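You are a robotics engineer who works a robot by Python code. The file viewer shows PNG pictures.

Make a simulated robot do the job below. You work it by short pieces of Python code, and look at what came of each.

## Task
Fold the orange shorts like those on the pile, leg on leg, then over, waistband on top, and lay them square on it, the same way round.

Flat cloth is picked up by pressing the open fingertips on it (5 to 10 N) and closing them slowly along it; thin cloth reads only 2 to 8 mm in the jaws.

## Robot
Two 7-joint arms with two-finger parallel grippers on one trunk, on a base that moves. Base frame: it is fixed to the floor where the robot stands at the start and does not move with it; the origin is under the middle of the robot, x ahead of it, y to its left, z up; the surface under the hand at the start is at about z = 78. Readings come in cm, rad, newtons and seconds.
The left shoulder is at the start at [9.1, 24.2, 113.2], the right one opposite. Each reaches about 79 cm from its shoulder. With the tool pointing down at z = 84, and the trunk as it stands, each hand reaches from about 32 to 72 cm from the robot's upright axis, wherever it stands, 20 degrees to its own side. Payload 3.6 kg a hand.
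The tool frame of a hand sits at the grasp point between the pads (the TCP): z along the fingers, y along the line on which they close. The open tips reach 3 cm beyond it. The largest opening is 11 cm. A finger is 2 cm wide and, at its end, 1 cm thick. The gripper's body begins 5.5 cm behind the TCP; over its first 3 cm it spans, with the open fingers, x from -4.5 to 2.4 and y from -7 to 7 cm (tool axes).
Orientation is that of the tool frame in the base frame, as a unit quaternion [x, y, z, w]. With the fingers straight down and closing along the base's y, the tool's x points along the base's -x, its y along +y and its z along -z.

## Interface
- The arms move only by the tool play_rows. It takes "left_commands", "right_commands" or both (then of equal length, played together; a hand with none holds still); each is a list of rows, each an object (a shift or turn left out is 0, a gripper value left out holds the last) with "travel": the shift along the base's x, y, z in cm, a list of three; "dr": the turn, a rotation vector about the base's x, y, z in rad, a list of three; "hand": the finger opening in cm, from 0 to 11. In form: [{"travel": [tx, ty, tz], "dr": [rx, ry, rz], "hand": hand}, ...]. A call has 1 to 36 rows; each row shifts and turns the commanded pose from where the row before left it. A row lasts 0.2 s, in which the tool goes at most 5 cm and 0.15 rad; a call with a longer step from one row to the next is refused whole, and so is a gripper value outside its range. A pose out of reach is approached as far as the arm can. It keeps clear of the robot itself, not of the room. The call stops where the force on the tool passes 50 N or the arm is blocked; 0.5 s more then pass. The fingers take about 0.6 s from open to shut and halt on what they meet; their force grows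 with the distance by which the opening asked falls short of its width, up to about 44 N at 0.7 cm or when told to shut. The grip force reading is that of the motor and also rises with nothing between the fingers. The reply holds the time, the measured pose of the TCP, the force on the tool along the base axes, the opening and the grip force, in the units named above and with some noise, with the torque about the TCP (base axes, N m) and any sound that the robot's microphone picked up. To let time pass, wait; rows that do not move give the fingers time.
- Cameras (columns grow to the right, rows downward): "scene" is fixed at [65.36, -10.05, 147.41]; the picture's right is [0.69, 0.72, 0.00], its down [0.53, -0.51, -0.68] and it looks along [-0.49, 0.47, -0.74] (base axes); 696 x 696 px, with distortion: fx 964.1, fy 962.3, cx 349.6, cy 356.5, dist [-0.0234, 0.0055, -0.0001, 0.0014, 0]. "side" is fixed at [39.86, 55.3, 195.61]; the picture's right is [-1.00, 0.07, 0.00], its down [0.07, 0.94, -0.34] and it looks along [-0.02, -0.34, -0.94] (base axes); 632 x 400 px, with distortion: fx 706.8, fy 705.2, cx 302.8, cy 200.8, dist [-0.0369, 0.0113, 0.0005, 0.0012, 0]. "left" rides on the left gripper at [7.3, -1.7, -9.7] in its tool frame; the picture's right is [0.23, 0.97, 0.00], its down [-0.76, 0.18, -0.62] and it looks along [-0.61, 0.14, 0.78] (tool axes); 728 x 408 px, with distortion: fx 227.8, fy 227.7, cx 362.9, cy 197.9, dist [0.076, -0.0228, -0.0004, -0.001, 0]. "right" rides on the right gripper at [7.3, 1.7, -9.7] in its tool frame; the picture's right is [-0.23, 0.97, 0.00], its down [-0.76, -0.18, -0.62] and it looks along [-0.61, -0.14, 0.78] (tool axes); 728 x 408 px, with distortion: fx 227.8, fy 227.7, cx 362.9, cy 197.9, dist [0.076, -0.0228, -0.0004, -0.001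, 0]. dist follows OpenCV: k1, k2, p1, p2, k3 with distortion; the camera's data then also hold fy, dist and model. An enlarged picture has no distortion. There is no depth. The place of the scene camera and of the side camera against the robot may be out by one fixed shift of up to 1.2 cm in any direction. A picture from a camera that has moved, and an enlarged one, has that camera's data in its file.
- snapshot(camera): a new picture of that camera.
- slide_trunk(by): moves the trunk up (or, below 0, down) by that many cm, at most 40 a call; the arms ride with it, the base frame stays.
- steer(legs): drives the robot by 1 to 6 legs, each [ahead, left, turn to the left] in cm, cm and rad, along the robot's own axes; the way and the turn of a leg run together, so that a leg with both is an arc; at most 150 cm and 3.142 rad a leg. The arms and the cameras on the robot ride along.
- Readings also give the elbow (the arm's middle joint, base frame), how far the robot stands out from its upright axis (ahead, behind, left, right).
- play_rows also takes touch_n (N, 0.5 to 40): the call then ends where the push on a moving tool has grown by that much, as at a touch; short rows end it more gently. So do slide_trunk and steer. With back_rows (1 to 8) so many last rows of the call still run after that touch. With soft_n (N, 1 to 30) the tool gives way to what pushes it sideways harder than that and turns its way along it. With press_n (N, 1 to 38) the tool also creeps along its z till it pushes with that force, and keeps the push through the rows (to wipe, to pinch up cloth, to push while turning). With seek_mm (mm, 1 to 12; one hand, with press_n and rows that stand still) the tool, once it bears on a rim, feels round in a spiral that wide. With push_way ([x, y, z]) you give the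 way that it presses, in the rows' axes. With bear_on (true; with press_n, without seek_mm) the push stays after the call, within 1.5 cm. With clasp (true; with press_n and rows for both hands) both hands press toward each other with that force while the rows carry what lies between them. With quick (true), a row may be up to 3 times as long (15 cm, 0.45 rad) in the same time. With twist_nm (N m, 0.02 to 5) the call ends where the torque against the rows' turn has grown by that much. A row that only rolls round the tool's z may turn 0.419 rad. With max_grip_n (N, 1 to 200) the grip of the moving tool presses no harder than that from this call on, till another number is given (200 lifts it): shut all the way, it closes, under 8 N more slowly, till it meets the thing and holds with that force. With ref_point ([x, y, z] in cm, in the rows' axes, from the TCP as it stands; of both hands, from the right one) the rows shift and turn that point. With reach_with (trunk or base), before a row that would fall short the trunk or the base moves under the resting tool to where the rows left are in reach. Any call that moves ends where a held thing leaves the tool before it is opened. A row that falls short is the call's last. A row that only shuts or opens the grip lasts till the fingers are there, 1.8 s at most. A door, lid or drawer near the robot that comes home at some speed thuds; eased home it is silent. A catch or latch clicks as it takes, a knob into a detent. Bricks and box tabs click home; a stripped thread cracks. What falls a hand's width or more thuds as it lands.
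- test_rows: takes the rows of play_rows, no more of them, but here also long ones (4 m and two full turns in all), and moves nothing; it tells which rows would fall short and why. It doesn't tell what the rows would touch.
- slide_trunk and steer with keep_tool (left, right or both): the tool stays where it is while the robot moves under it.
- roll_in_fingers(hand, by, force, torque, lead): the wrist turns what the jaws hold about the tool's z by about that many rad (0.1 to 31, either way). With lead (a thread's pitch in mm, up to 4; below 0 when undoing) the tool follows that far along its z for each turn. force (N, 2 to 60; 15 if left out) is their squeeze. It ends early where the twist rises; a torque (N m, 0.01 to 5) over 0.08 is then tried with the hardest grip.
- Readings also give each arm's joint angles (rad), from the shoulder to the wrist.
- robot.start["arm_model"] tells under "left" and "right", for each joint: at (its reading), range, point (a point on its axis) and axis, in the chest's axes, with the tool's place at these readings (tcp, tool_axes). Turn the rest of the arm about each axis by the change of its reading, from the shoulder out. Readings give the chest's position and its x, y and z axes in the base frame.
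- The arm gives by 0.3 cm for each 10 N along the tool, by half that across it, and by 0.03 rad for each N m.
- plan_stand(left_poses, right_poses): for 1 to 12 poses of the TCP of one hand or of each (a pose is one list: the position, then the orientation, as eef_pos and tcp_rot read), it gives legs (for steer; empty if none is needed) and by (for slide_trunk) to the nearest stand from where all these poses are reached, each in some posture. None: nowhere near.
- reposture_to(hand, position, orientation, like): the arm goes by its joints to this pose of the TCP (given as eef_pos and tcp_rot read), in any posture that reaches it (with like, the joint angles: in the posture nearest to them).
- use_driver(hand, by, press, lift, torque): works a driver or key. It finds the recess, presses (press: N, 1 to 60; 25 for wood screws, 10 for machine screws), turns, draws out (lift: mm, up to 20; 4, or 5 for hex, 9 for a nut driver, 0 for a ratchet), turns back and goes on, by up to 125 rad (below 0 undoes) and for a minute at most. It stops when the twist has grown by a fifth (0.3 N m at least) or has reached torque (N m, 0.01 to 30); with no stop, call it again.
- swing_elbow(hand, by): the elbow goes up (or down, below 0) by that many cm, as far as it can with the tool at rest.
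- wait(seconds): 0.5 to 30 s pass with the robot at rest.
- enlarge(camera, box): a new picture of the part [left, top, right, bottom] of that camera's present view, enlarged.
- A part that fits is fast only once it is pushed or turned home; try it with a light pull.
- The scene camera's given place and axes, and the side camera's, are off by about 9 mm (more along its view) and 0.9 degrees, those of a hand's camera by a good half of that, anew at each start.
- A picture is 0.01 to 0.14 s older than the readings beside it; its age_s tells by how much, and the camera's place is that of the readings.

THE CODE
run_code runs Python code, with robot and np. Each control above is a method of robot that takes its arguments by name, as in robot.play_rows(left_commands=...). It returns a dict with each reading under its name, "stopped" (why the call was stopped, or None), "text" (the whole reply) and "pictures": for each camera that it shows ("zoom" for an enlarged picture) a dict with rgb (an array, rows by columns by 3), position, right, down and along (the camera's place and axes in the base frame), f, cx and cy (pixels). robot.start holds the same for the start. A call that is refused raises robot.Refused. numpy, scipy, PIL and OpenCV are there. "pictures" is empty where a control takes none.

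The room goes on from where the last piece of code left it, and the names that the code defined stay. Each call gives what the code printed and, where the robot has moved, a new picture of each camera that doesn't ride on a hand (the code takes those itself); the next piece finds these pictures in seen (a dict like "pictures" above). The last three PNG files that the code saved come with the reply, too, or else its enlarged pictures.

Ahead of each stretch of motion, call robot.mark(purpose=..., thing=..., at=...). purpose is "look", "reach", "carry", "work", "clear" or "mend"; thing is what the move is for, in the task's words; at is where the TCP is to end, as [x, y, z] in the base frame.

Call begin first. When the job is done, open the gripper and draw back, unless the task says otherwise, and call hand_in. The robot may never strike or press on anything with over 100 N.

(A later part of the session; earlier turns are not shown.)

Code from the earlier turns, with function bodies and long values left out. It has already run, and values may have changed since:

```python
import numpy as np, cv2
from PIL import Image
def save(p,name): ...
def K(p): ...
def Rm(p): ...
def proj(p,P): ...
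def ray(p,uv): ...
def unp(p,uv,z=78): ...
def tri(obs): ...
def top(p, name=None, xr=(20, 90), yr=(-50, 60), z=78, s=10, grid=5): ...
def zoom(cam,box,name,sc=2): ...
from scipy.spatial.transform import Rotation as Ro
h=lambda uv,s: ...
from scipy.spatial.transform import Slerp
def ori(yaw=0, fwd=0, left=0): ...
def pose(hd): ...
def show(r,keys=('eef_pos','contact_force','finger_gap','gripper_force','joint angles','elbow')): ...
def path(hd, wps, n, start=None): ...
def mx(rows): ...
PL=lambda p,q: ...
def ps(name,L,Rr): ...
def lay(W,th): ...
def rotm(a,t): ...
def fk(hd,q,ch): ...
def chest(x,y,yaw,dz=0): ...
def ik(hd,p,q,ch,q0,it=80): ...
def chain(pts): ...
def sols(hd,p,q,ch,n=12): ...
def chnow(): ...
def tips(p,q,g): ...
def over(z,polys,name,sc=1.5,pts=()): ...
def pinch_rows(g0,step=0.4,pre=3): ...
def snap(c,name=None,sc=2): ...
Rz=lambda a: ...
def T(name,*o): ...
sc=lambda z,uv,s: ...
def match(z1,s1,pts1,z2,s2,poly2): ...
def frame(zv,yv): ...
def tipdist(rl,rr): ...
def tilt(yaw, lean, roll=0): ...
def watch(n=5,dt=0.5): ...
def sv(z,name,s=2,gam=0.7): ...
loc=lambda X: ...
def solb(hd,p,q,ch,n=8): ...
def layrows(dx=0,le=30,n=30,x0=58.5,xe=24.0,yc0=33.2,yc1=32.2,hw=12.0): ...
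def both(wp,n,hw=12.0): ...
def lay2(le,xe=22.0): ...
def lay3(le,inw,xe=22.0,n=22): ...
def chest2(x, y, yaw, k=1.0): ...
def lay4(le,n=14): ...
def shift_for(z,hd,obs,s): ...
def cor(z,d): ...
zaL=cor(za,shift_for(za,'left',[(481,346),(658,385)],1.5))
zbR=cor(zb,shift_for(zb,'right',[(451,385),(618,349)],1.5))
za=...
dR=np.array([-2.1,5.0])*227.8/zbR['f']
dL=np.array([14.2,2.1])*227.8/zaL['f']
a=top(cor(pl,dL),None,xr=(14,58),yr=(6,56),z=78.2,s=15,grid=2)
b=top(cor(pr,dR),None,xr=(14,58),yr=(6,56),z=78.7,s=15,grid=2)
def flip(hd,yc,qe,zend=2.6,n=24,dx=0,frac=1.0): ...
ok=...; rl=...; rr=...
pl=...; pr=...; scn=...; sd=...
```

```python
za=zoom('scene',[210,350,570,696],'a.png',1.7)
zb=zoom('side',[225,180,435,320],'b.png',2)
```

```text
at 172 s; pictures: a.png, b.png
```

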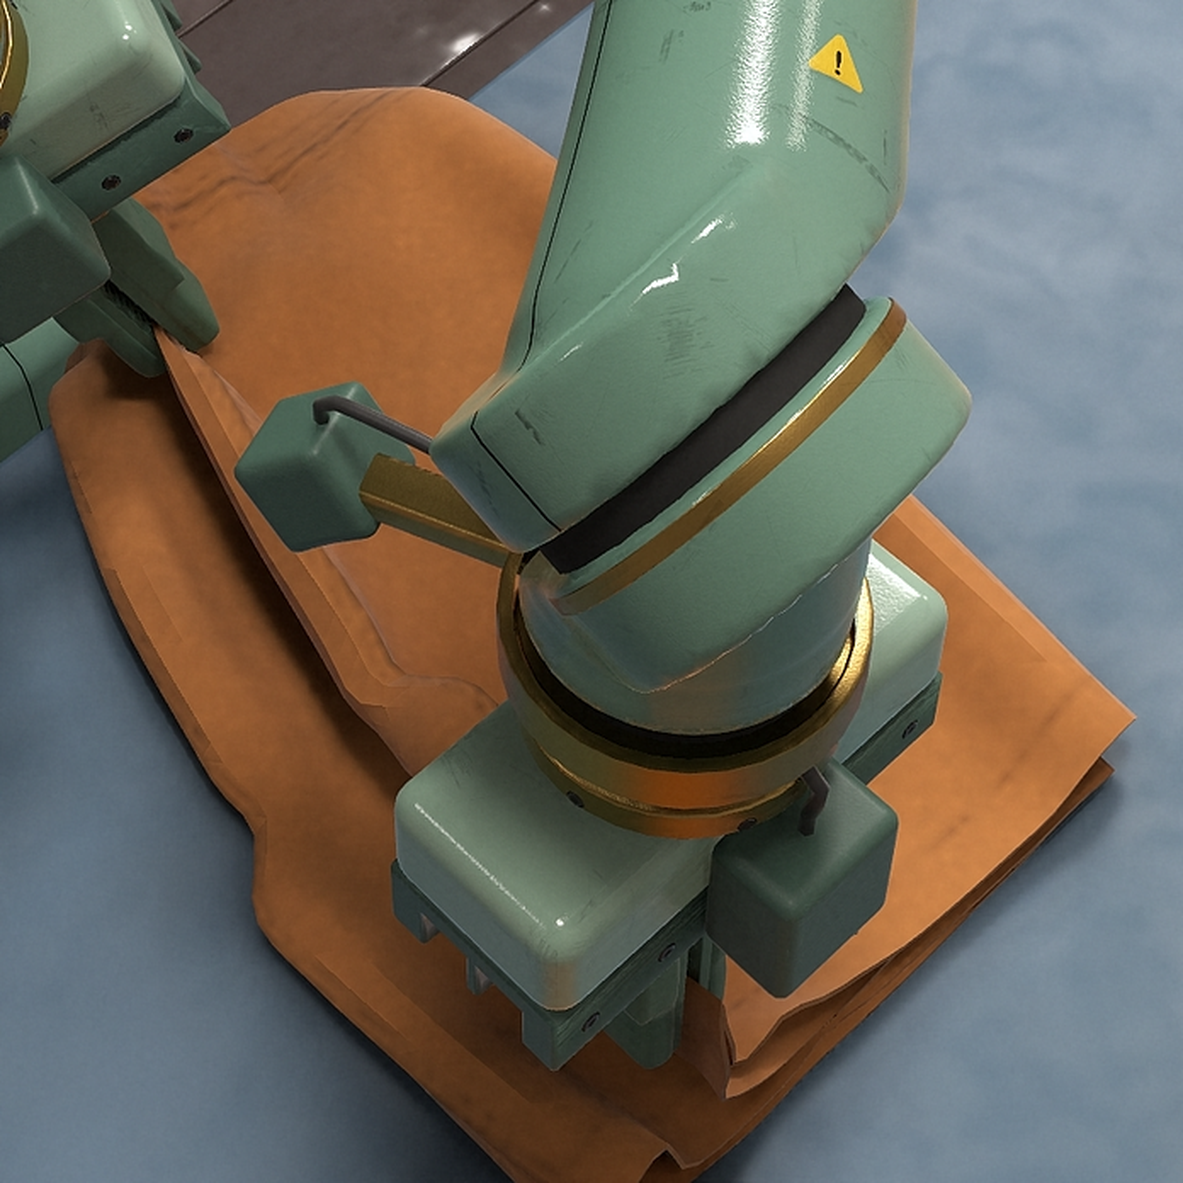

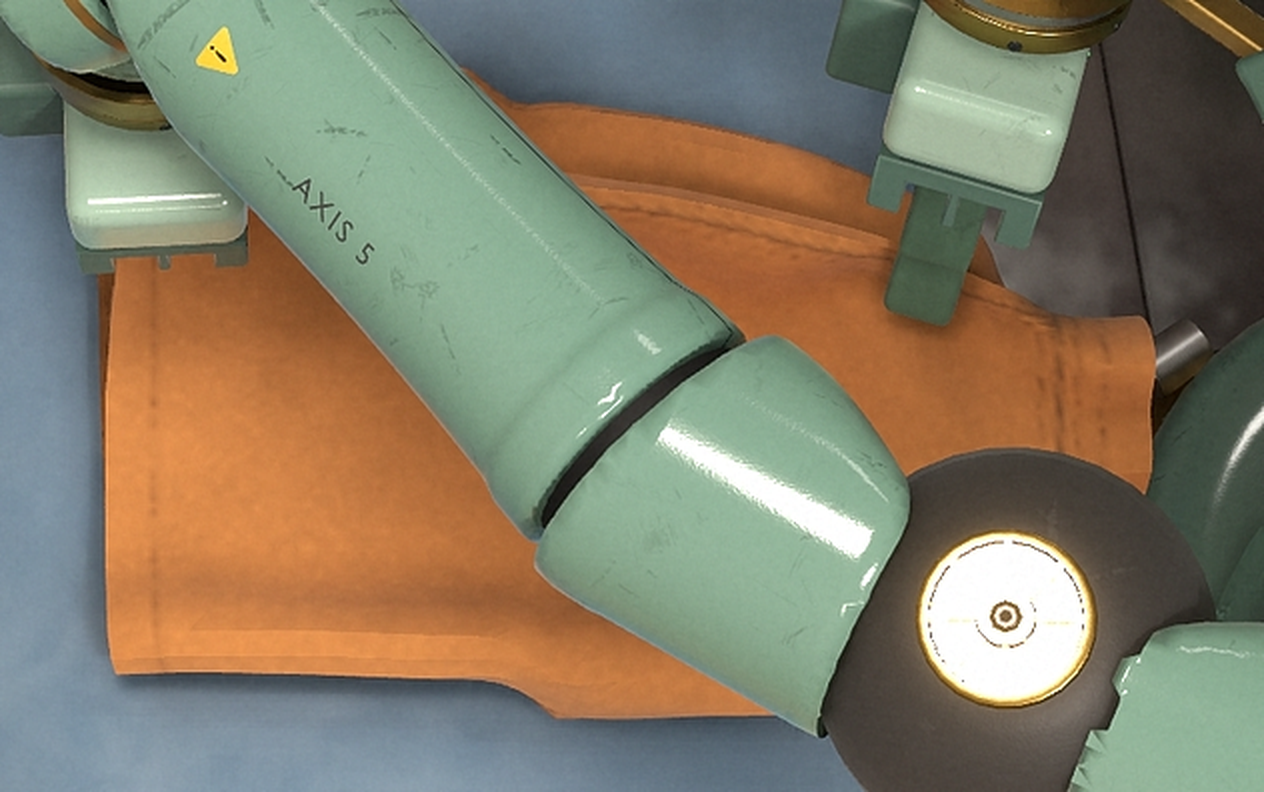

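```python
pL,qL_=pose('left');pR,qR_=pose('right')
def fin(p,q,tip,q2):
    return [(0.3,np.array(tip)-q2.apply([0,0,3]),q2,None)]
ok=False
for fl in (0,6,12):
    q2=ori(0,fl)
    rl=path('left',[(1,np.array([45.7,14.4,79.2])-q2.apply([0,0,3]),q2,None)],3)
    rr=path('right',[(1,np.array([24.0,19.5,79.6])-qR_.apply([0,0,3]),qR_,None)],3)
    tail=[{'hand':1.0},{'hand':2.0},{'travel':[0,-0.2,0.7]},{'travel':[0,-0.7,0.7]},{'travel':[0,-0.8,0.8]},{'travel':[0,-0.3,1.4]},{'travel':[0,0.2,1.8]}]
    t=robot.test_rows(left_commands=rl+tail,right_commands=rr+tail)['text'];print(fl,t[:300].replace('\n',' '))
    if 'every' in t: ok=True;break
if ok:
    robot.mark(purpose='work',thing='orange shorts (fold leg on leg)',at=[45.7,14.4,82.2])
    r=robot.play_rows(left_commands=rl+tail,right_commands=rr+tail);show(r)
    pl=snap('left');pr=snap('right')
    Image.fromarray(np.vstack([pl['rgb'][:300],pr['rgb'][:300]])).resize((1092,900),Image.LANCZOS).save('a.png')
```

```text
0 left hand would fall short: row 1, 2, 3, 7, 8 (row 1: joint 2 at its end (1 is at the shoulder); short by 0.6 cm and 0.0 rad; the last pose is in reach with the trunk moved by -10.0 cm; with reach_with the robot looks for a place from which the rows are in reach) right hand would fall short: row 9, 
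6 left hand would fall short: row 7, 8 (row 7: joint 2 at its end (1 is at the shoulder); short by 0.7 cm and 0.0 rad; the last pose is in reach with the trunk moved by -15.0 cm; with reach_with the robot looks for a place from which the rows are in reach) right hand would fall short: row 9, 10 (row 9
12 right hand would fall short: row 9, 10 (row 9: joint 4 at its end (1 is at the shoulder); short by 1.5 cm and 0.0 rad; the last pose is in reach with the trunk moved by 5.0 cm; with reach_with the robot looks for a place from which the rows are in reach)
at 172 s; pictures: scene, side
```

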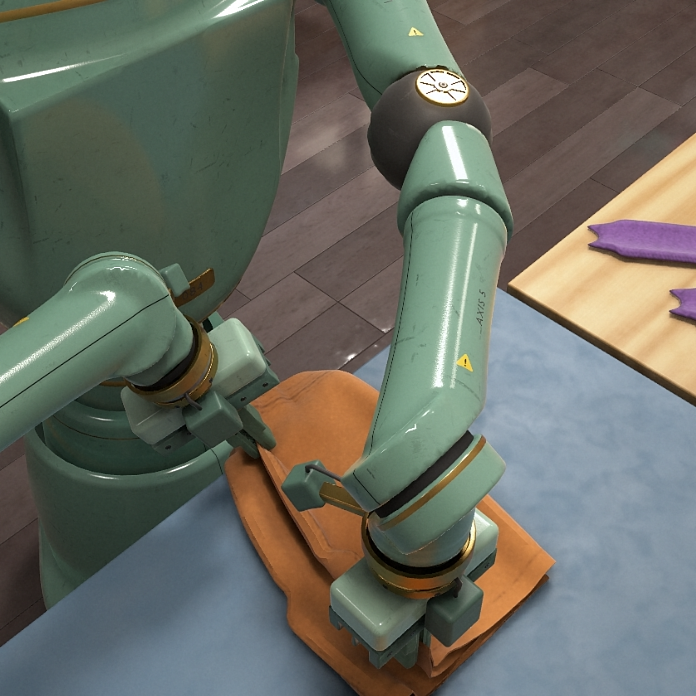

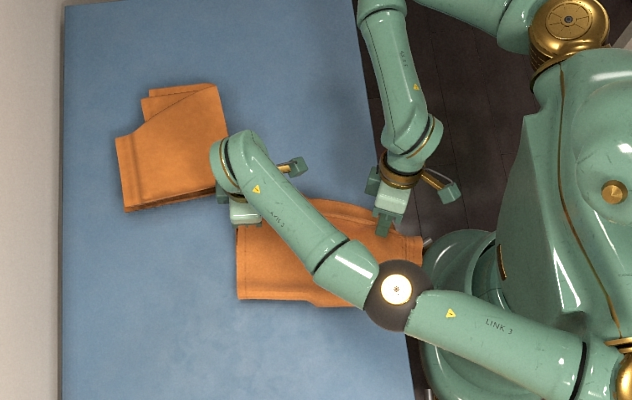

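```python
q2=ori(0,12)
pl1=np.array([45.7,14.4,79.3])-q2.apply([0,0,3]);pr1=np.array([24.0,19.5,79.6])-qR_.apply([0,0,3])
rl=path('left',[(1,pl1,q2,None)],3);rr=path('right',[(1,pr1,qR_,None)],3)
tl=[{'hand':1.0},{'hand':2.0},{'travel':[0,-0.2,0.7]},{'travel':[0,-0.7,0.7]},{'travel':[0,-0.8,0.8]}]
tr=[{'hand':1.0},{'hand':2.0},{'travel':[0,-0.4,0.6]},{'travel':[0.2,-0.9,0.6]},{'travel':[0.5,-1.0,0.7]}]
el=path('left',[(0.25,pl1+[-0.5,-1.2,7],None,None),(1,(37,40,97),ori(0,25),None)],10,start=(pl1+[0,-1.7,2.2],q2))
er=path('right',[(0.3,pr1+[4,-5.5,5],None,None),(1,(35,-2,94),ori(-45,0,0),None)],10,start=(pr1+[0.7,-2.3,1.9],qR_))
t=robot.test_rows(left_commands=rl+tl+el,right_commands=rr+tr+er)['text'];print(t[:400].replace('\n',' '),mx(el),mx(er))
if 'every' in t:
    robot.mark(purpose='work',thing='orange shorts (fold leg on leg)',at=[45.1,14.4,82.2])
    r=robot.play_rows(left_commands=rl,right_commands=rr);show(r,('eef_pos','contact_force'))
    robot.mark(purpose='clear',thing='orange shorts',at=[37,40,97])
    r=robot.play_rows(left_commands=tl+el,right_commands=tr+er);show(r)
    za=zoom('scene',[200,340,580,696],'a.png',1.7)
    zb=zoom('side',[225,180,435,320],'b.png',2)
```

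```text
every row is in reach (np.float64(5.5), np.float64(0.028)) (np.float64(3.09), np.float64(0.074))
t 172.9 stopped None base [-11.84, 27.18, 0.007]
  left eef_pos=[45.22, 14.29, 82.16] contact_force=[-0.8, 0.9, 0.7] zax [ 0.2   0.   -0.98] xax [-0.98 -0.01 -0.2 ]
  right eef_pos=[23.49, 18.26, 82.32] contact_force=[0.7, -0.5, -0.1] zax [ 0.15  0.4  -0.91] xax [-0.93  0.37  0.  ]
Traceback (most recent call last):
  File "code74", line 14, in <module>
    r=robot.play_rows(left_commands=tl+el,right_commands=tr+er);show(r)
Refused: row 12 steps farther than a row can; nothing moved
at 173 s; pictures: scene, side
```

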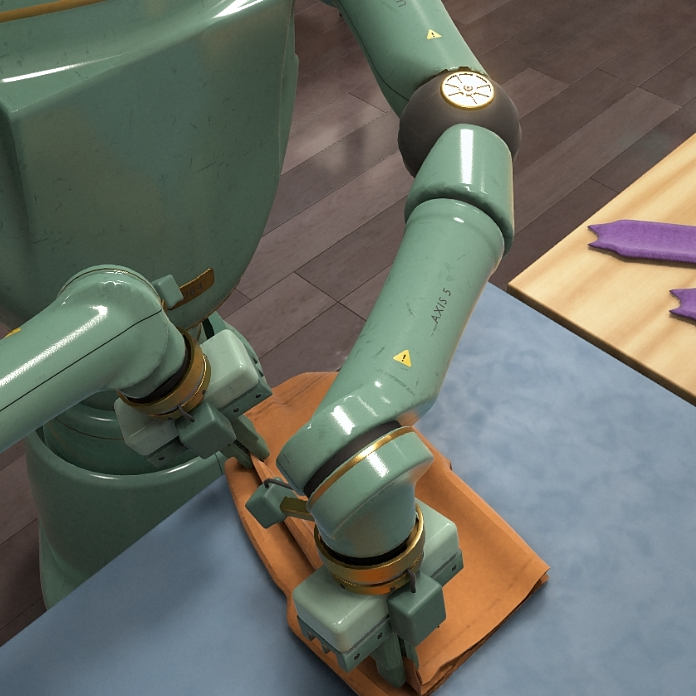

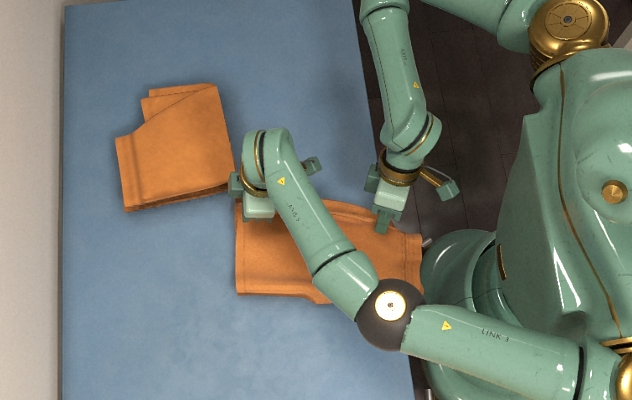

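```python
el=path('left',[(0.25,pl1+[-0.5,-1.2,7],None,None),(1,(37,40,97),ori(0,25),None)],13,start=(pl1+[0,-1.7,2.2],q2))
er=path('right',[(0.3,pr1+[4,-5.5,5],None,None),(1,(35,-2,94),ori(-45,0,0),None)],13,start=(pr1+[0.7,-2.3,1.9],qR_))
print(mx(el),mx(er))
r=robot.play_rows(left_commands=tl+el,right_commands=tr+er);show(r)
za=zoom('scene',[200,340,580,696],'a.png',1.7)
zb=zoom('side',[225,180,435,320],'b.png',2)
```

```text
(np.float64(4.24), np.float64(0.022)) (np.float64(2.38), np.float64(0.057))
t 177.2 stopped None base [-11.84, 27.18, 0.007]
  left eef_pos=[37.04, 39.84, 96.99] contact_force=[0.9, 0.9, -0.1] finger_gap=1.98 gripper_force=0.0 joint angles=[1.995, 0.66, -1.635, 2.187, 1.869, -1.831, 2.124] elbow=[24.6, 68.31, 115.09] zax [ 0.42  0.   -0.91] xax [-0.91 -0.01 -0.42]
  right eef_pos=[34.9, -2.07, 94.04] contact_force=[0.3, 0.2, -0.1] finger_gap=2.0 gripper_force=0.2 joint angles=[1.967, 1.107, -1.674, 2.032, -2.098, 1.918, -2.053] elbow=[15.29, -23.41, 112.6] zax [-0.    0.01 -1.  ] xax [-0.71  0.7   0.01]
at 177 s; pictures: scene, side, a.png, b.png
```

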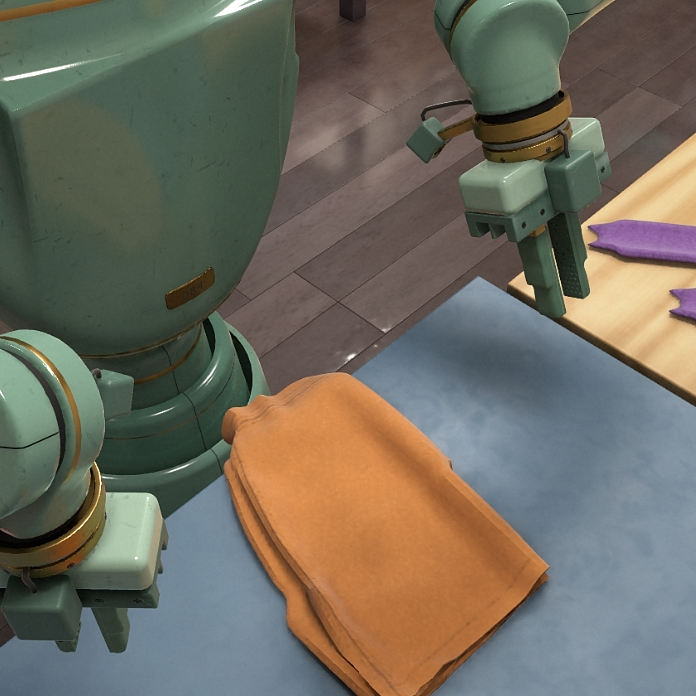

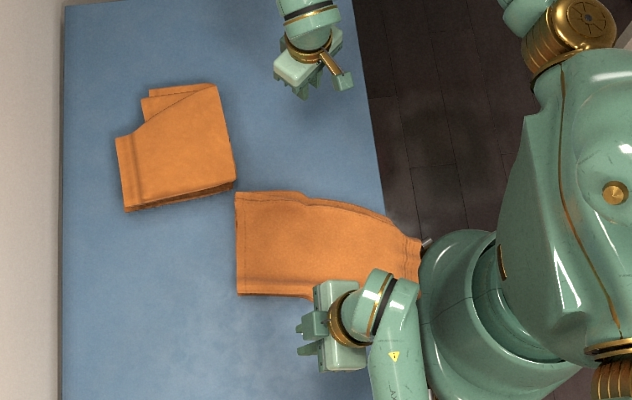

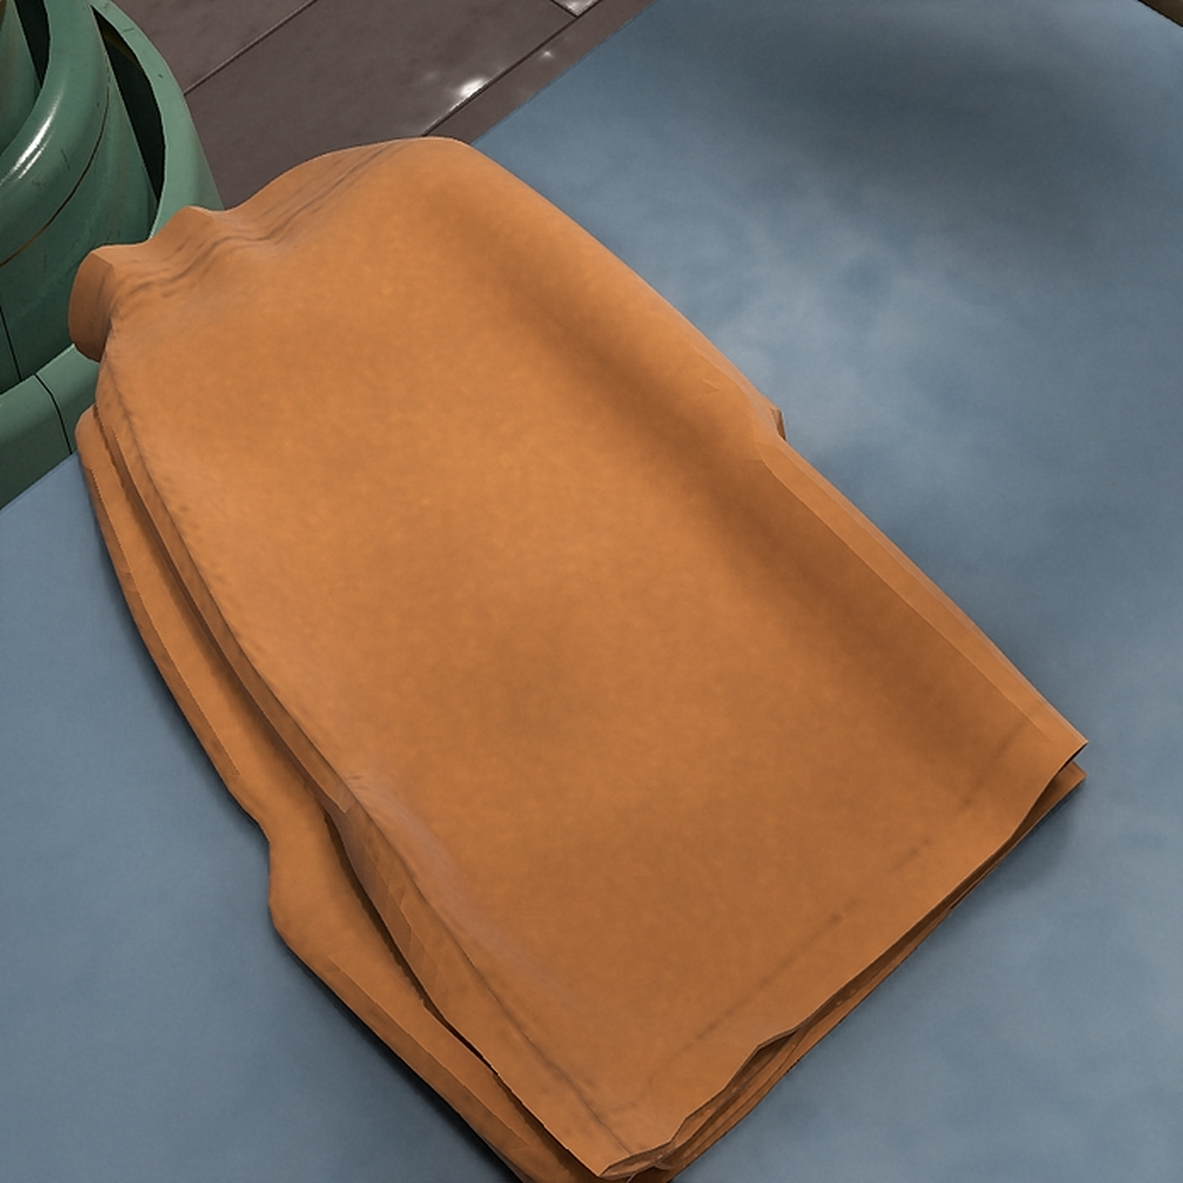

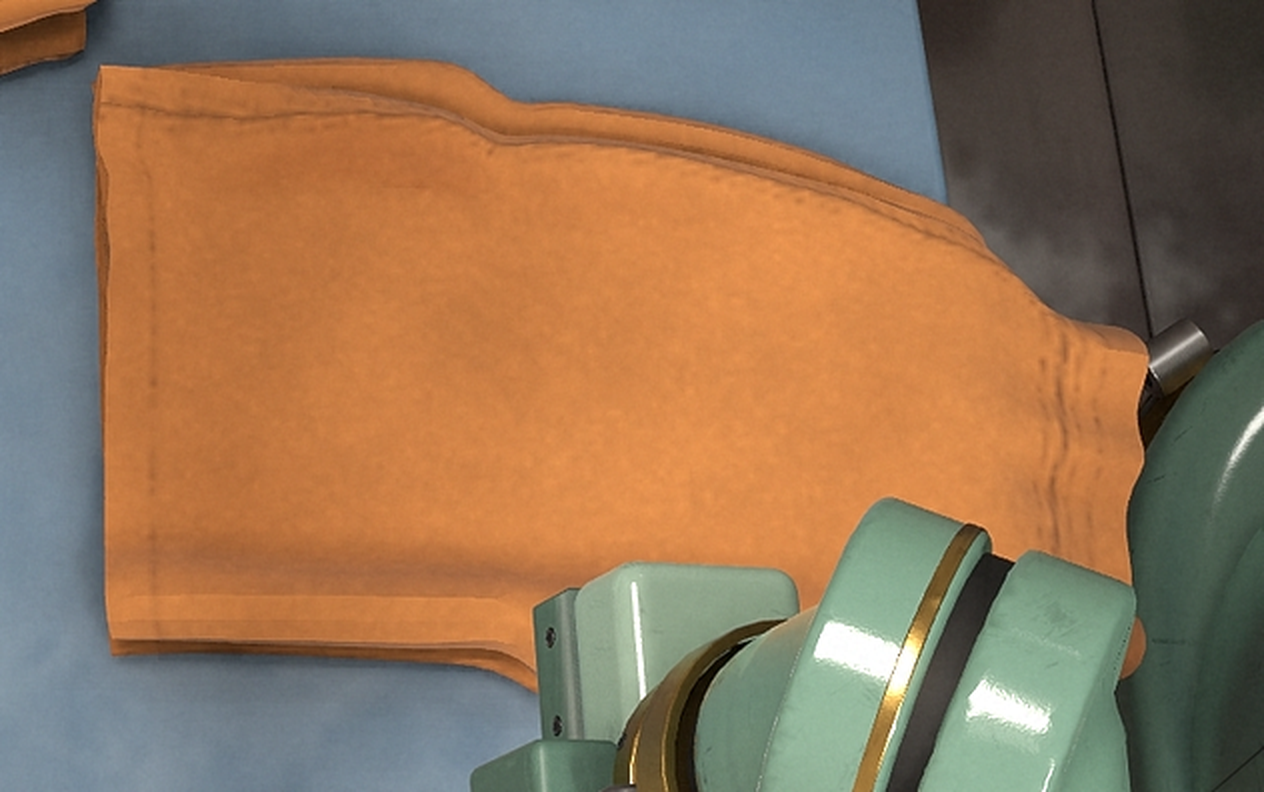

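```python
sd=snap('side');scn=snap('scene')
a=top(sd,None,xr=(12,56),yr=(6,38),z=79,s=18,grid=2);b=top(scn,None,xr=(12,56),yr=(6,38),z=79,s=18,grid=2)
Image.fromarray(np.hstack([a,b])).save('a.png')
def seq(hd,segs):
    rows=[];st=None
    for W,n in segs:
        rows+=path(hd,W,n,start=st);st=(np.array([w[1] for w in W if w[1] is not None][-1],float),[w[2] for w in W if w[2] is not None][-1])
    return rows
tp=lambda tip,q:np.array(tip,float)-q.apply([0,0,3])
for hd in('right','left'):
  for le in (35,20,10):
    q0=ori(-90,-6);q1=ori(-90,le)
    rows=seq(hd,[([(0.7,(47,20.3,90),q0,None),(1,tp((47,20.3,78.3),q0),q0,None)],12),([(0.5,tp((35,20.3,89.5),ori(-90,5)),ori(-90,5),None),(1,tp((23,20.3,80.5),q1),q1,None)],14),([(1,tp((21.5,20.3,85),q1),q1,None)],3)])
    print(hd,le,robot.test_rows(**{hd+'_commands':rows})['text'][:200])
```

```text
right 35 right hand would fall short: row 25, 26, 28, 29 (row 25: the arm would meet the robot's body; short by 2.4 cm and 0.052 rad; the last pose is in reach with the trunk moved by 15.0 cm; with reach_with 
right 20 right hand would fall short: row 29 (row 29: joint 4 at its end (1 is at the shoulder); short by 1.5 cm and 0.0 rad; the last pose is in reach with the trunk moved by 5.0 cm; with reach_with the robot
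right 10 every row is in reach
left 35 left hand would fall short: row 25, 26, 27, 28, 29 (row 25: the arm would meet the robot's body; short by 2.4 cm and 0.052 rad; the last pose is in reach with the trunk moved by 15.0 cm; with reach_wi
left 20 left hand would fall short: row 28 (row 28: the arm would meet the robot's body; short by 0.5 cm and 0.0 rad; another posture of the arm reaches the last pose; with reach_with the robot looks for a pl
left 10 every row is in reach
at 177 s; pictures: scene, side, a.png
```

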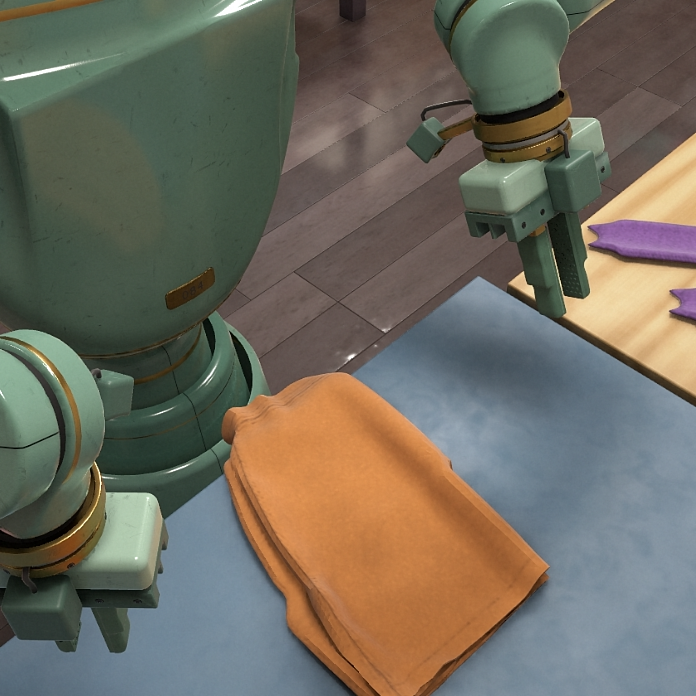

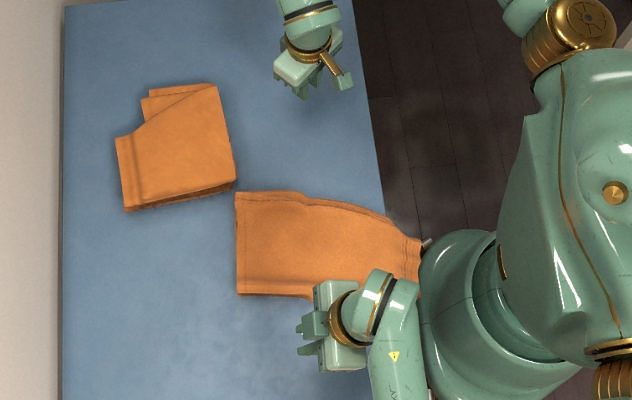

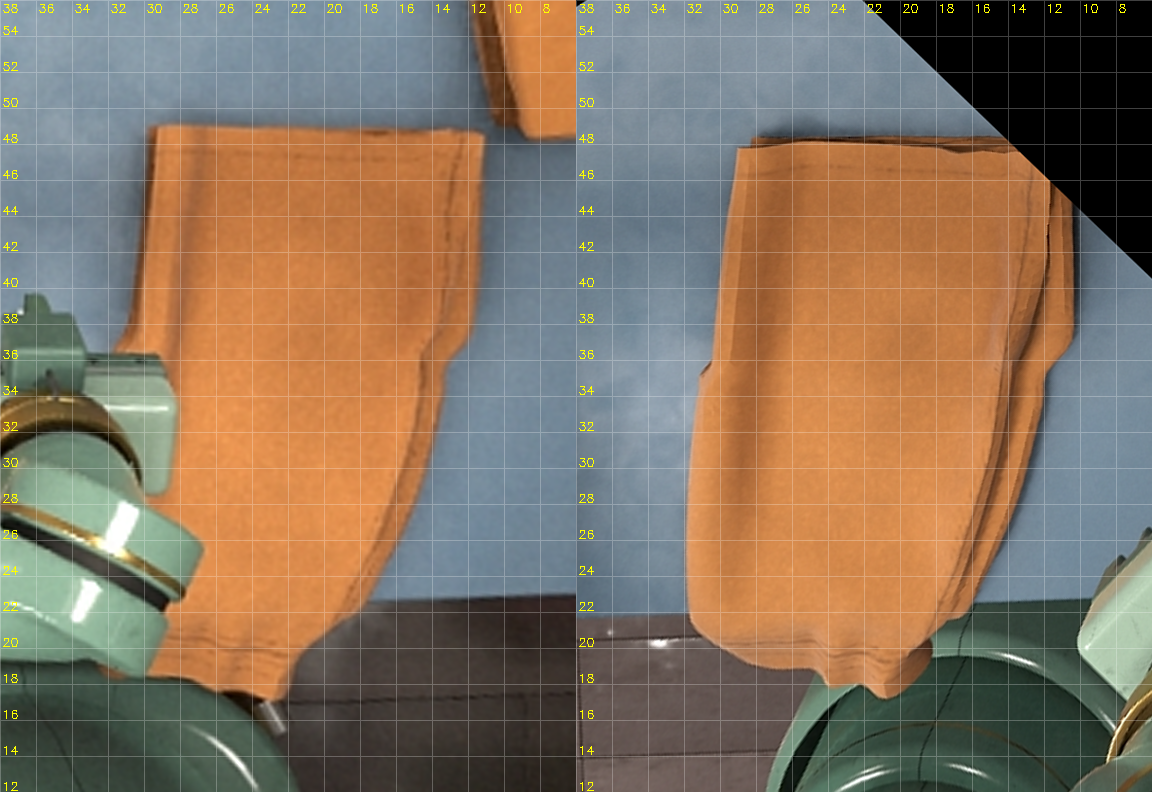

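```python
q0=ori(-90,-6)
rr=path('right',[(0.65,(45,15,92),None,None),(1,tp((46.8,20.6,83),q0),q0,4.0)],10)
t=robot.test_rows(right_commands=rr)['text'];print(t[:200],mx(rr))
if 'every' in t:
    robot.mark(purpose='reach',thing='orange shorts (hems)',at=[47.2,20.6,81.3])
    r=robot.play_rows(right_commands=rr);show(r)
    zb=robot.enlarge(camera='right',box=[230,20,500,240])['pictures']['zoom']
    zbR=cor(zb,np.array([-2.1,5.0]));p,q=pose('right')
    over(zbR,[(t_,(255,255,0)) for t_ in tips(p,q,4.24)]+[(t_,(0,255,255)) for t_ in tips(tp((46.8,20.6,78.4),q0),q,4.24)],'a.png',1.7)
    top(cor(snap('right'),dR),'b.png',xr=(38,54),yr=(8,32),z=78.7,s=30,grid=1)
```

```text
every row is in reach (np.float64(3.67), np.float64(0.099))
t 179.7 stopped None base [-11.84, 27.18, 0.007]
  left eef_pos=[37.08, 39.82, 96.98] contact_force=[0.9, 1.1, 0.0] finger_gap=1.98 gripper_force=0.0 joint angles=[1.997, 0.656, -1.637, 2.183, 1.873, -1.833, 2.124] elbow=[24.6, 68.19, 115.11] zax [ 0.42  0.01 -0.91] xax [-0.91 -0.01 -0.42]
  right eef_pos=[47.09, 20.69, 85.93] contact_force=[-0.4, 0.1, 0.4] finger_gap=3.92 gripper_force=0.0 joint angles=[1.716, 0.216, -1.607, 1.147, -2.143, 1.888, -1.239] elbow=[29.81, -0.62, 107.4] zax [-0.11 -0.01 -0.99] xax [ 0.    1.   -0.01]
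at 180 s; pictures: scene, side, a.png, b.png
```

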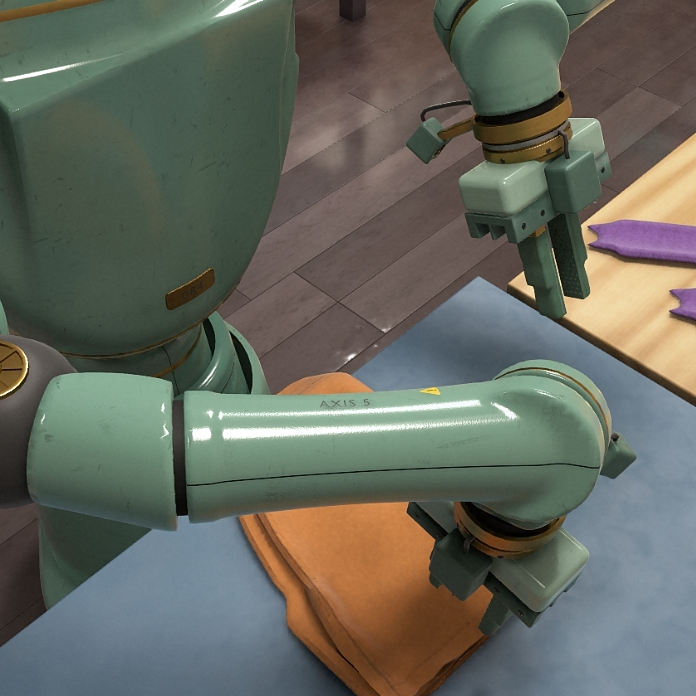

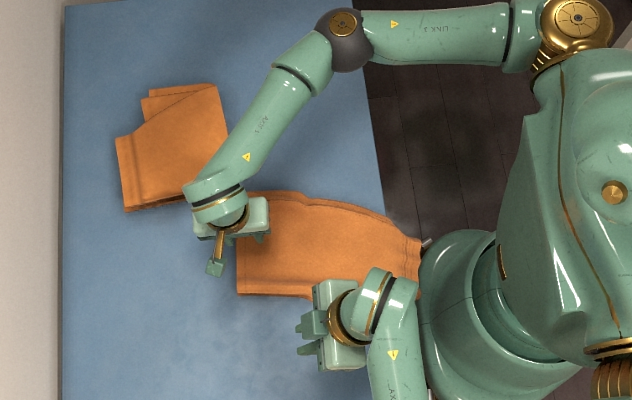

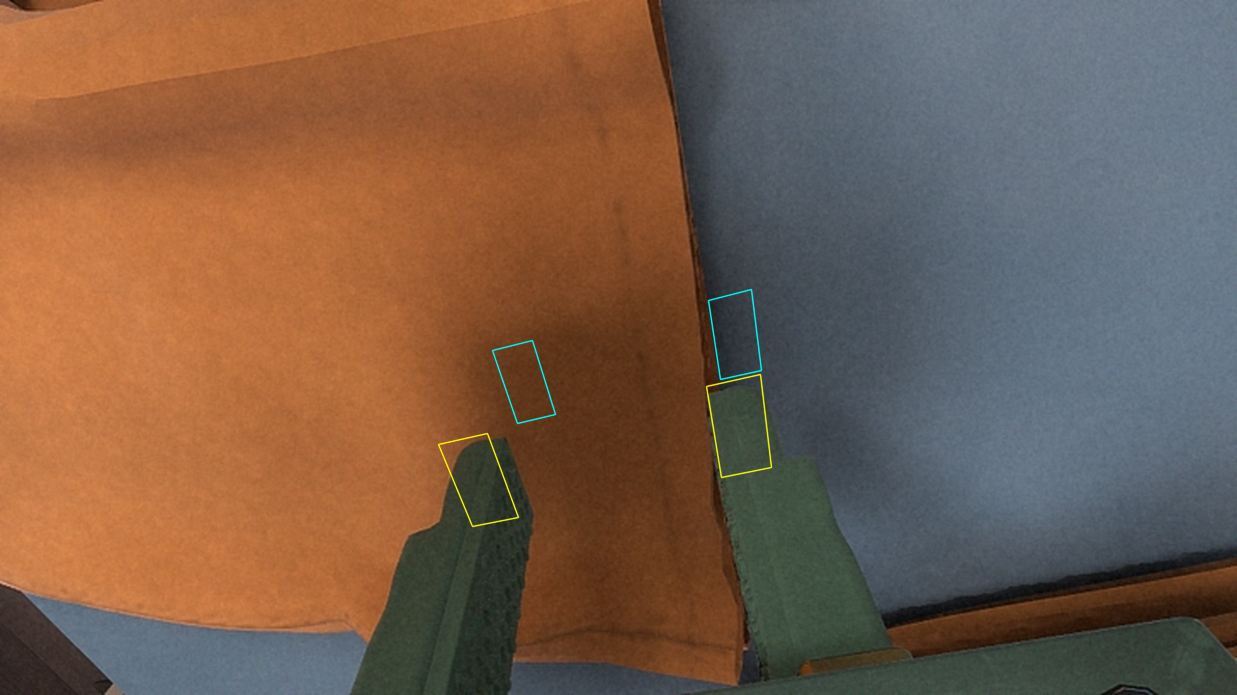

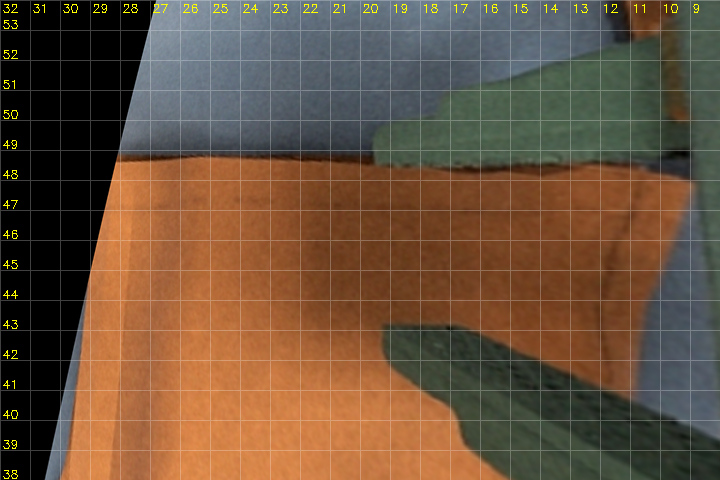

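```python
q0=ori(-90,-7)
r=robot.play_rows(right_commands=path('right',[(1,tp((47.4,20.6,79.3),q0),q0,None)],4));show(r,('eef_pos','contact_force'))
r=robot.play_rows(right_commands=pinch_rows(3.92,0.35,7),press_n=7);show(r)
zb=zoom('right',[250,50,470,230],'a.png',1.5)
za=zoom('scene',[380,500,580,696],'b.png',1.3)
```

```text
t 180.8 stopped None base [-11.84, 27.18, 0.007]
  left eef_pos=[37.09, 39.83, 96.97] contact_force=[0.9, 1.1, 0.1] zax [ 0.42  0.01 -0.91] xax [-0.91 -0.01 -0.42]
  right eef_pos=[47.8, 20.52, 82.27] contact_force=[-0.2, 0.0, 0.3] zax [-0.12  0.   -0.99] xax [0. 1. 0.]
t 185.3 stopped None base [-11.83, 27.18, 0.007]
  left eef_pos=[37.04, 39.86, 96.96] contact_force=[0.9, 1.0, 0.4] finger_gap=1.98 gripper_force=0.2 joint angles=[1.997, 0.656, -1.637, 2.183, 1.871, -1.833, 2.124] elbow=[24.6, 68.3, 115.09] zax [ 0.42  0.01 -0.91] xax [-0.91 -0.01 -0.42]
  right eef_pos=[47.7, 20.62, 81.85] contact_force=[-1.4, 1.4, 6.0] finger_gap=0.38 gripper_force=44.3 joint angles=[1.644, 0.18, -1.62, 1.045, -2.136, 1.813, -1.271] elbow=[29.6, 0.49, 105.1] zax [-0.12  0.01 -0.99] xax [0.   1.   0.01]
at 185 s; pictures: scene, side, a.png, b.png
```

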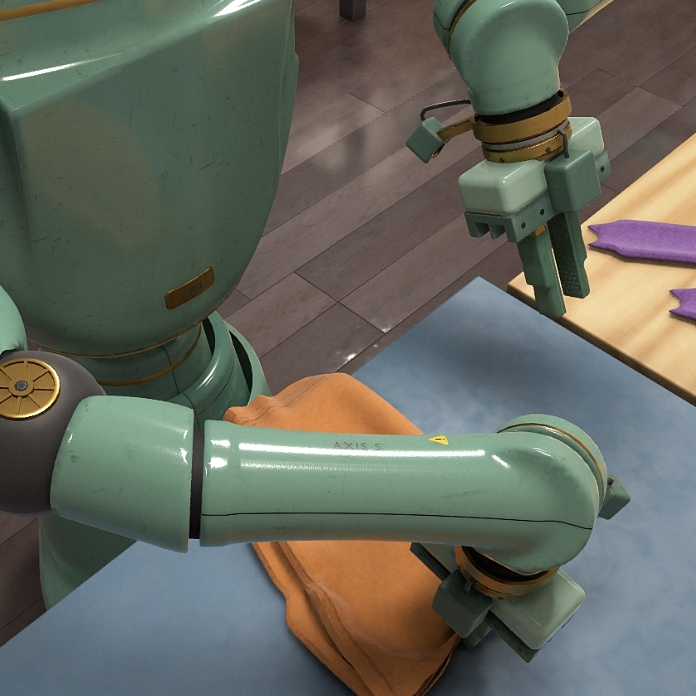

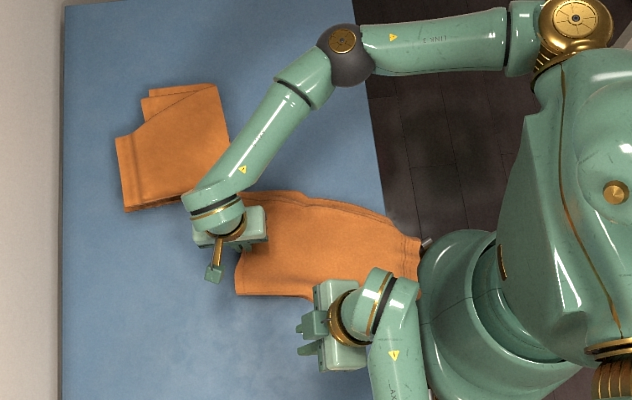

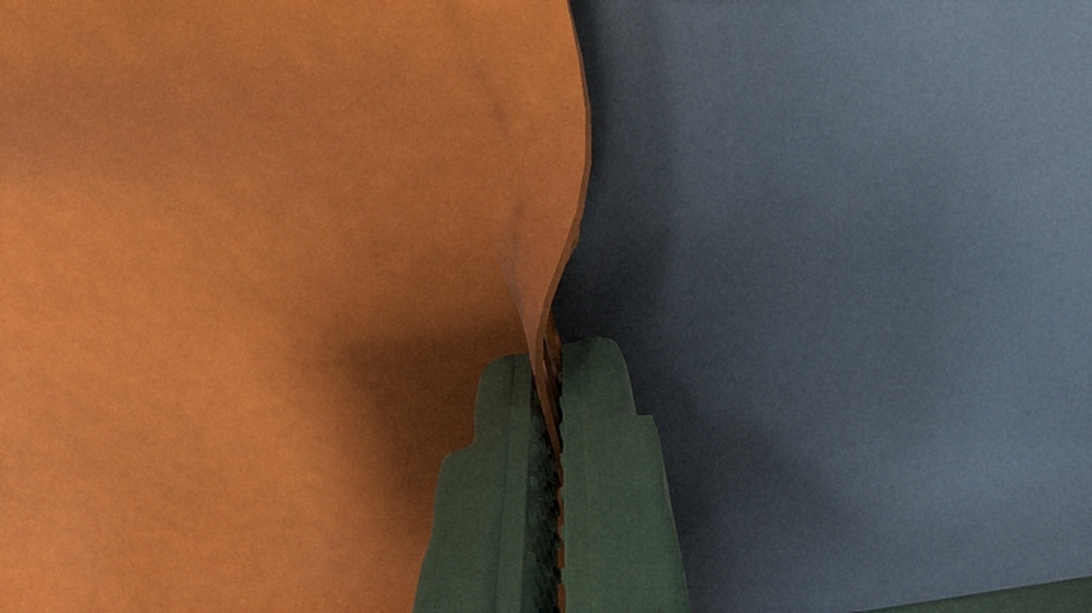

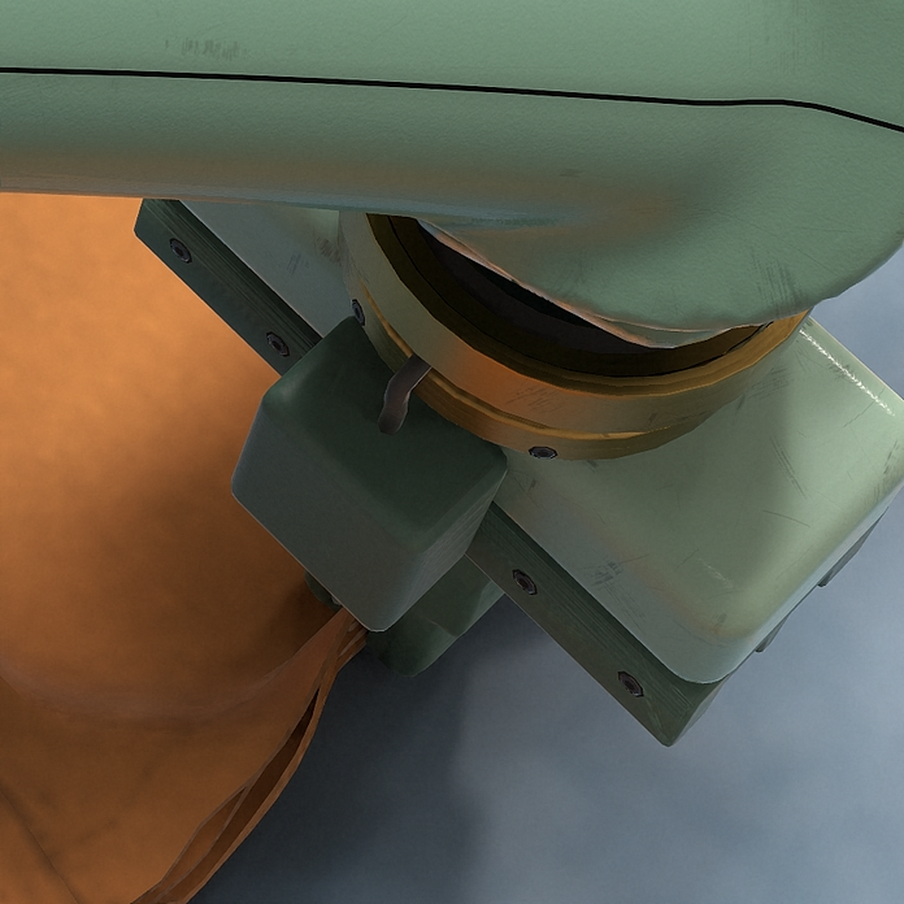

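```python
robot.mark(purpose='work',thing='orange shorts (fold over)',at=[22.7,20.6,83.5])
qa=ori(-90,-2)
rr=path('right',[(0.4,tp((46.4,20.6,81.2),ori(-90,-5)),ori(-90,-5),0),(1,tp((42.3,20.6,85.6),qa),qa,0)],6)
for r0 in rr: r0['hand']=0.0
r=robot.play_rows(right_commands=rr);show(r)
za=zoom('scene',[250,440,600,696],'b.png',1.6)
zb=zoom('right',[200,20,520,260],'a.png',1.5)
```

```text
t 186.9 stopped None base [-11.84, 27.18, 0.007]
  left eef_pos=[37.09, 39.85, 96.94] contact_force=[0.9, 0.9, 0.4] finger_gap=1.98 gripper_force=0.1 joint angles=[1.997, 0.656, -1.637, 2.183, 1.871, -1.833, 2.124] elbow=[24.6, 68.3, 115.09] zax [ 0.42  0.01 -0.91] xax [-0.91 -0.01 -0.42]
  right eef_pos=[42.41, 20.51, 88.27] contact_force=[0.1, 0.1, 0.1] finger_gap=0.38 gripper_force=43.7 joint angles=[1.754, 0.351, -1.593, 1.52, -2.187, 1.874, -0.997] elbow=[29.11, -4.82, 108.71] zax [-0.03 -0.   -1.  ] xax [-0.  1. -0.]
at 187 s; pictures: scene, side, b.png, a.png
```

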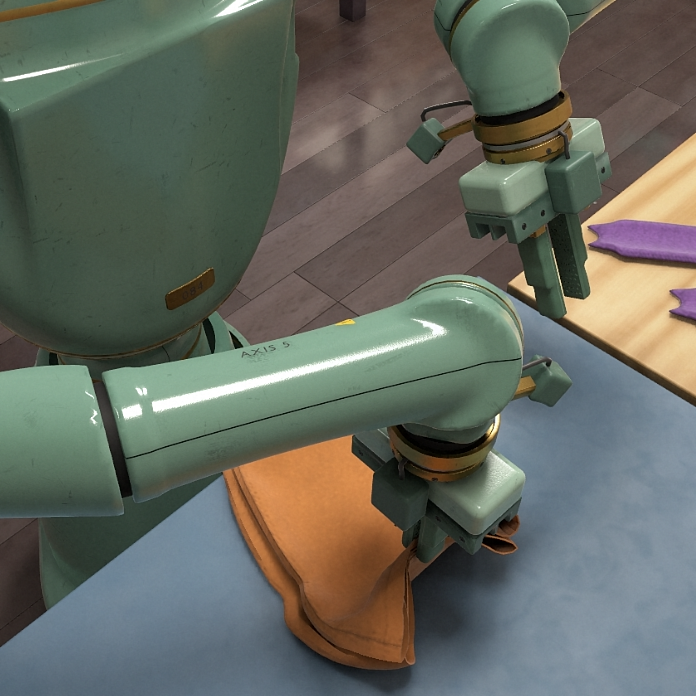

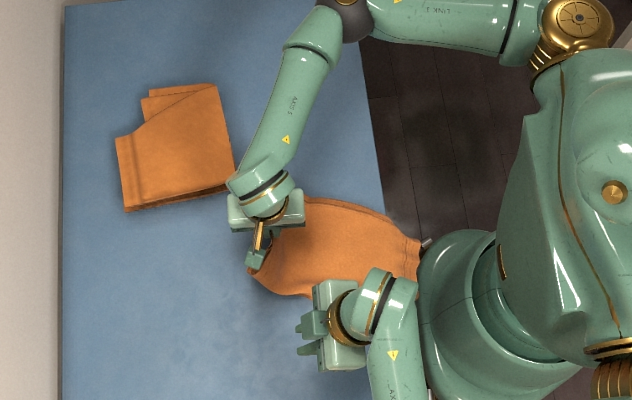

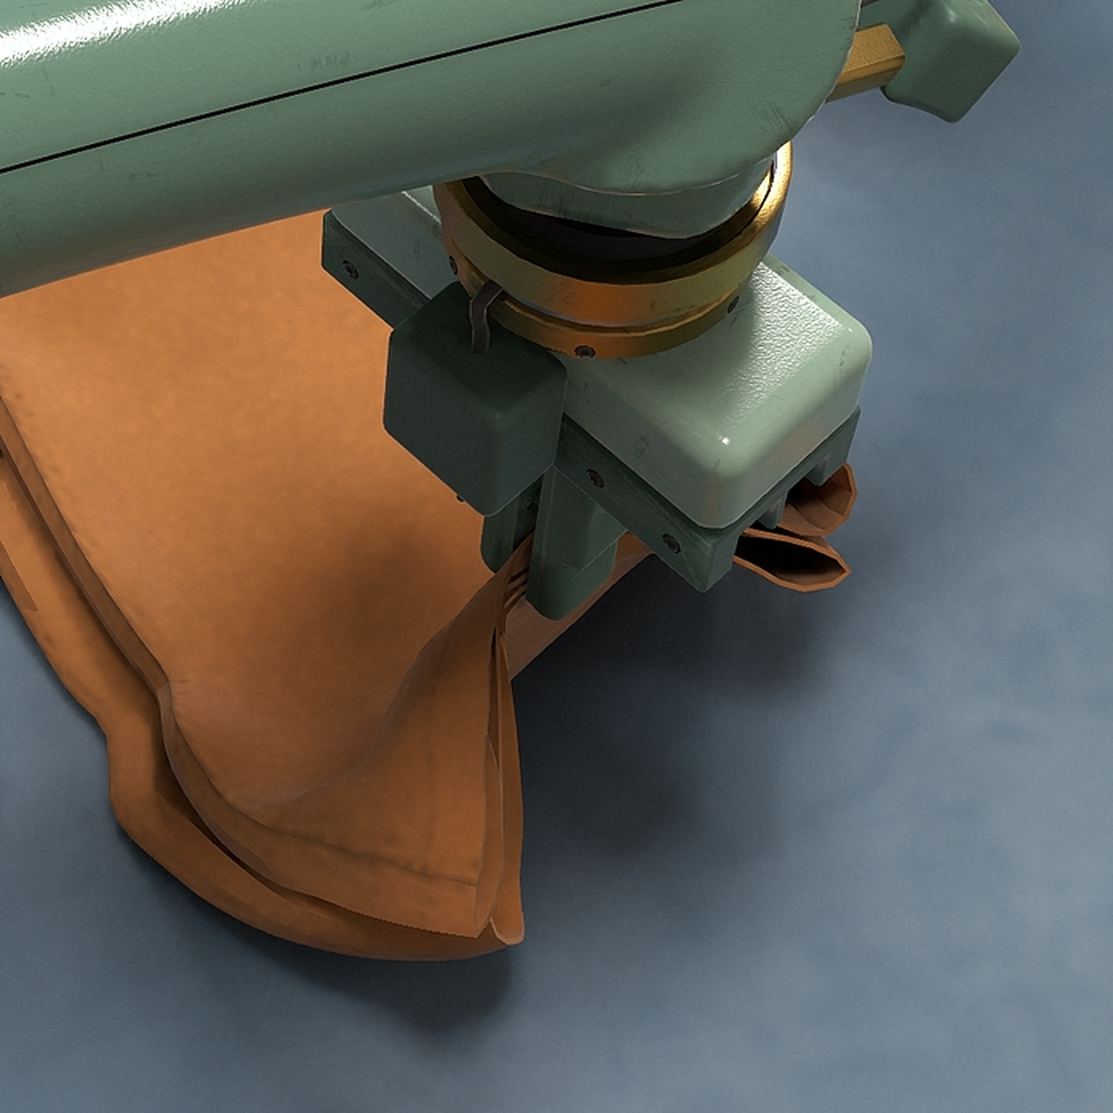

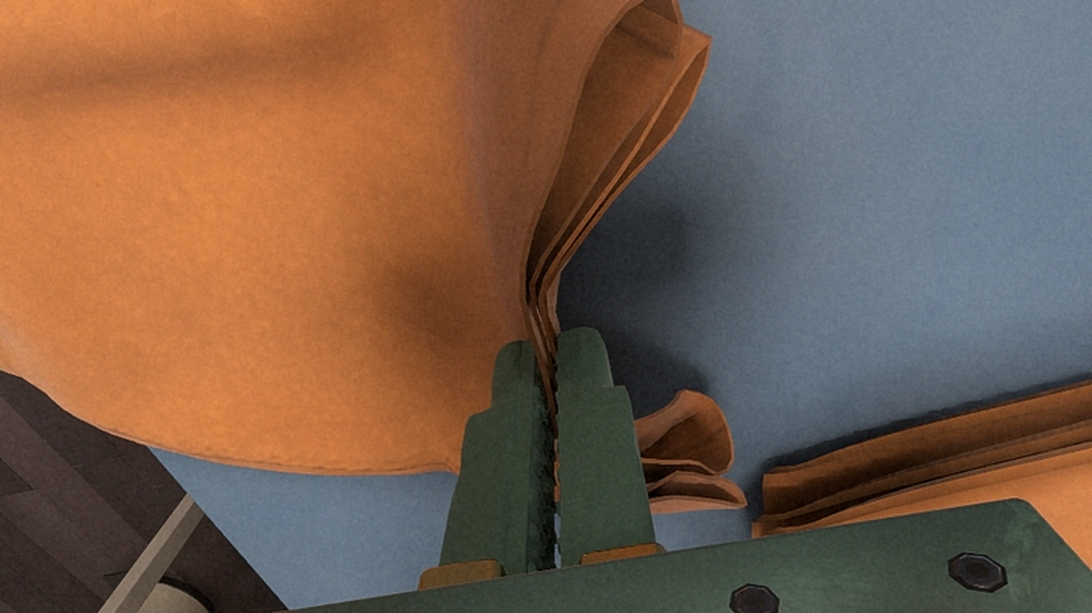

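```python
import inspect
a=snap('scene','a.png',1); b=snap('side','b.png',2); c=snap('right','c.png',1.5)
print(pose('right'))
```

```text
(array([42.41, 20.51, 88.27]), Rotation.from_matrix(array([[-0.  ,  1.  , -0.03],
                            [ 1.  ,  0.  , -0.  ],
                            [-0.  , -0.03, -1.  ]])))
at 187 s; pictures: a.png, b.png, c.png
```

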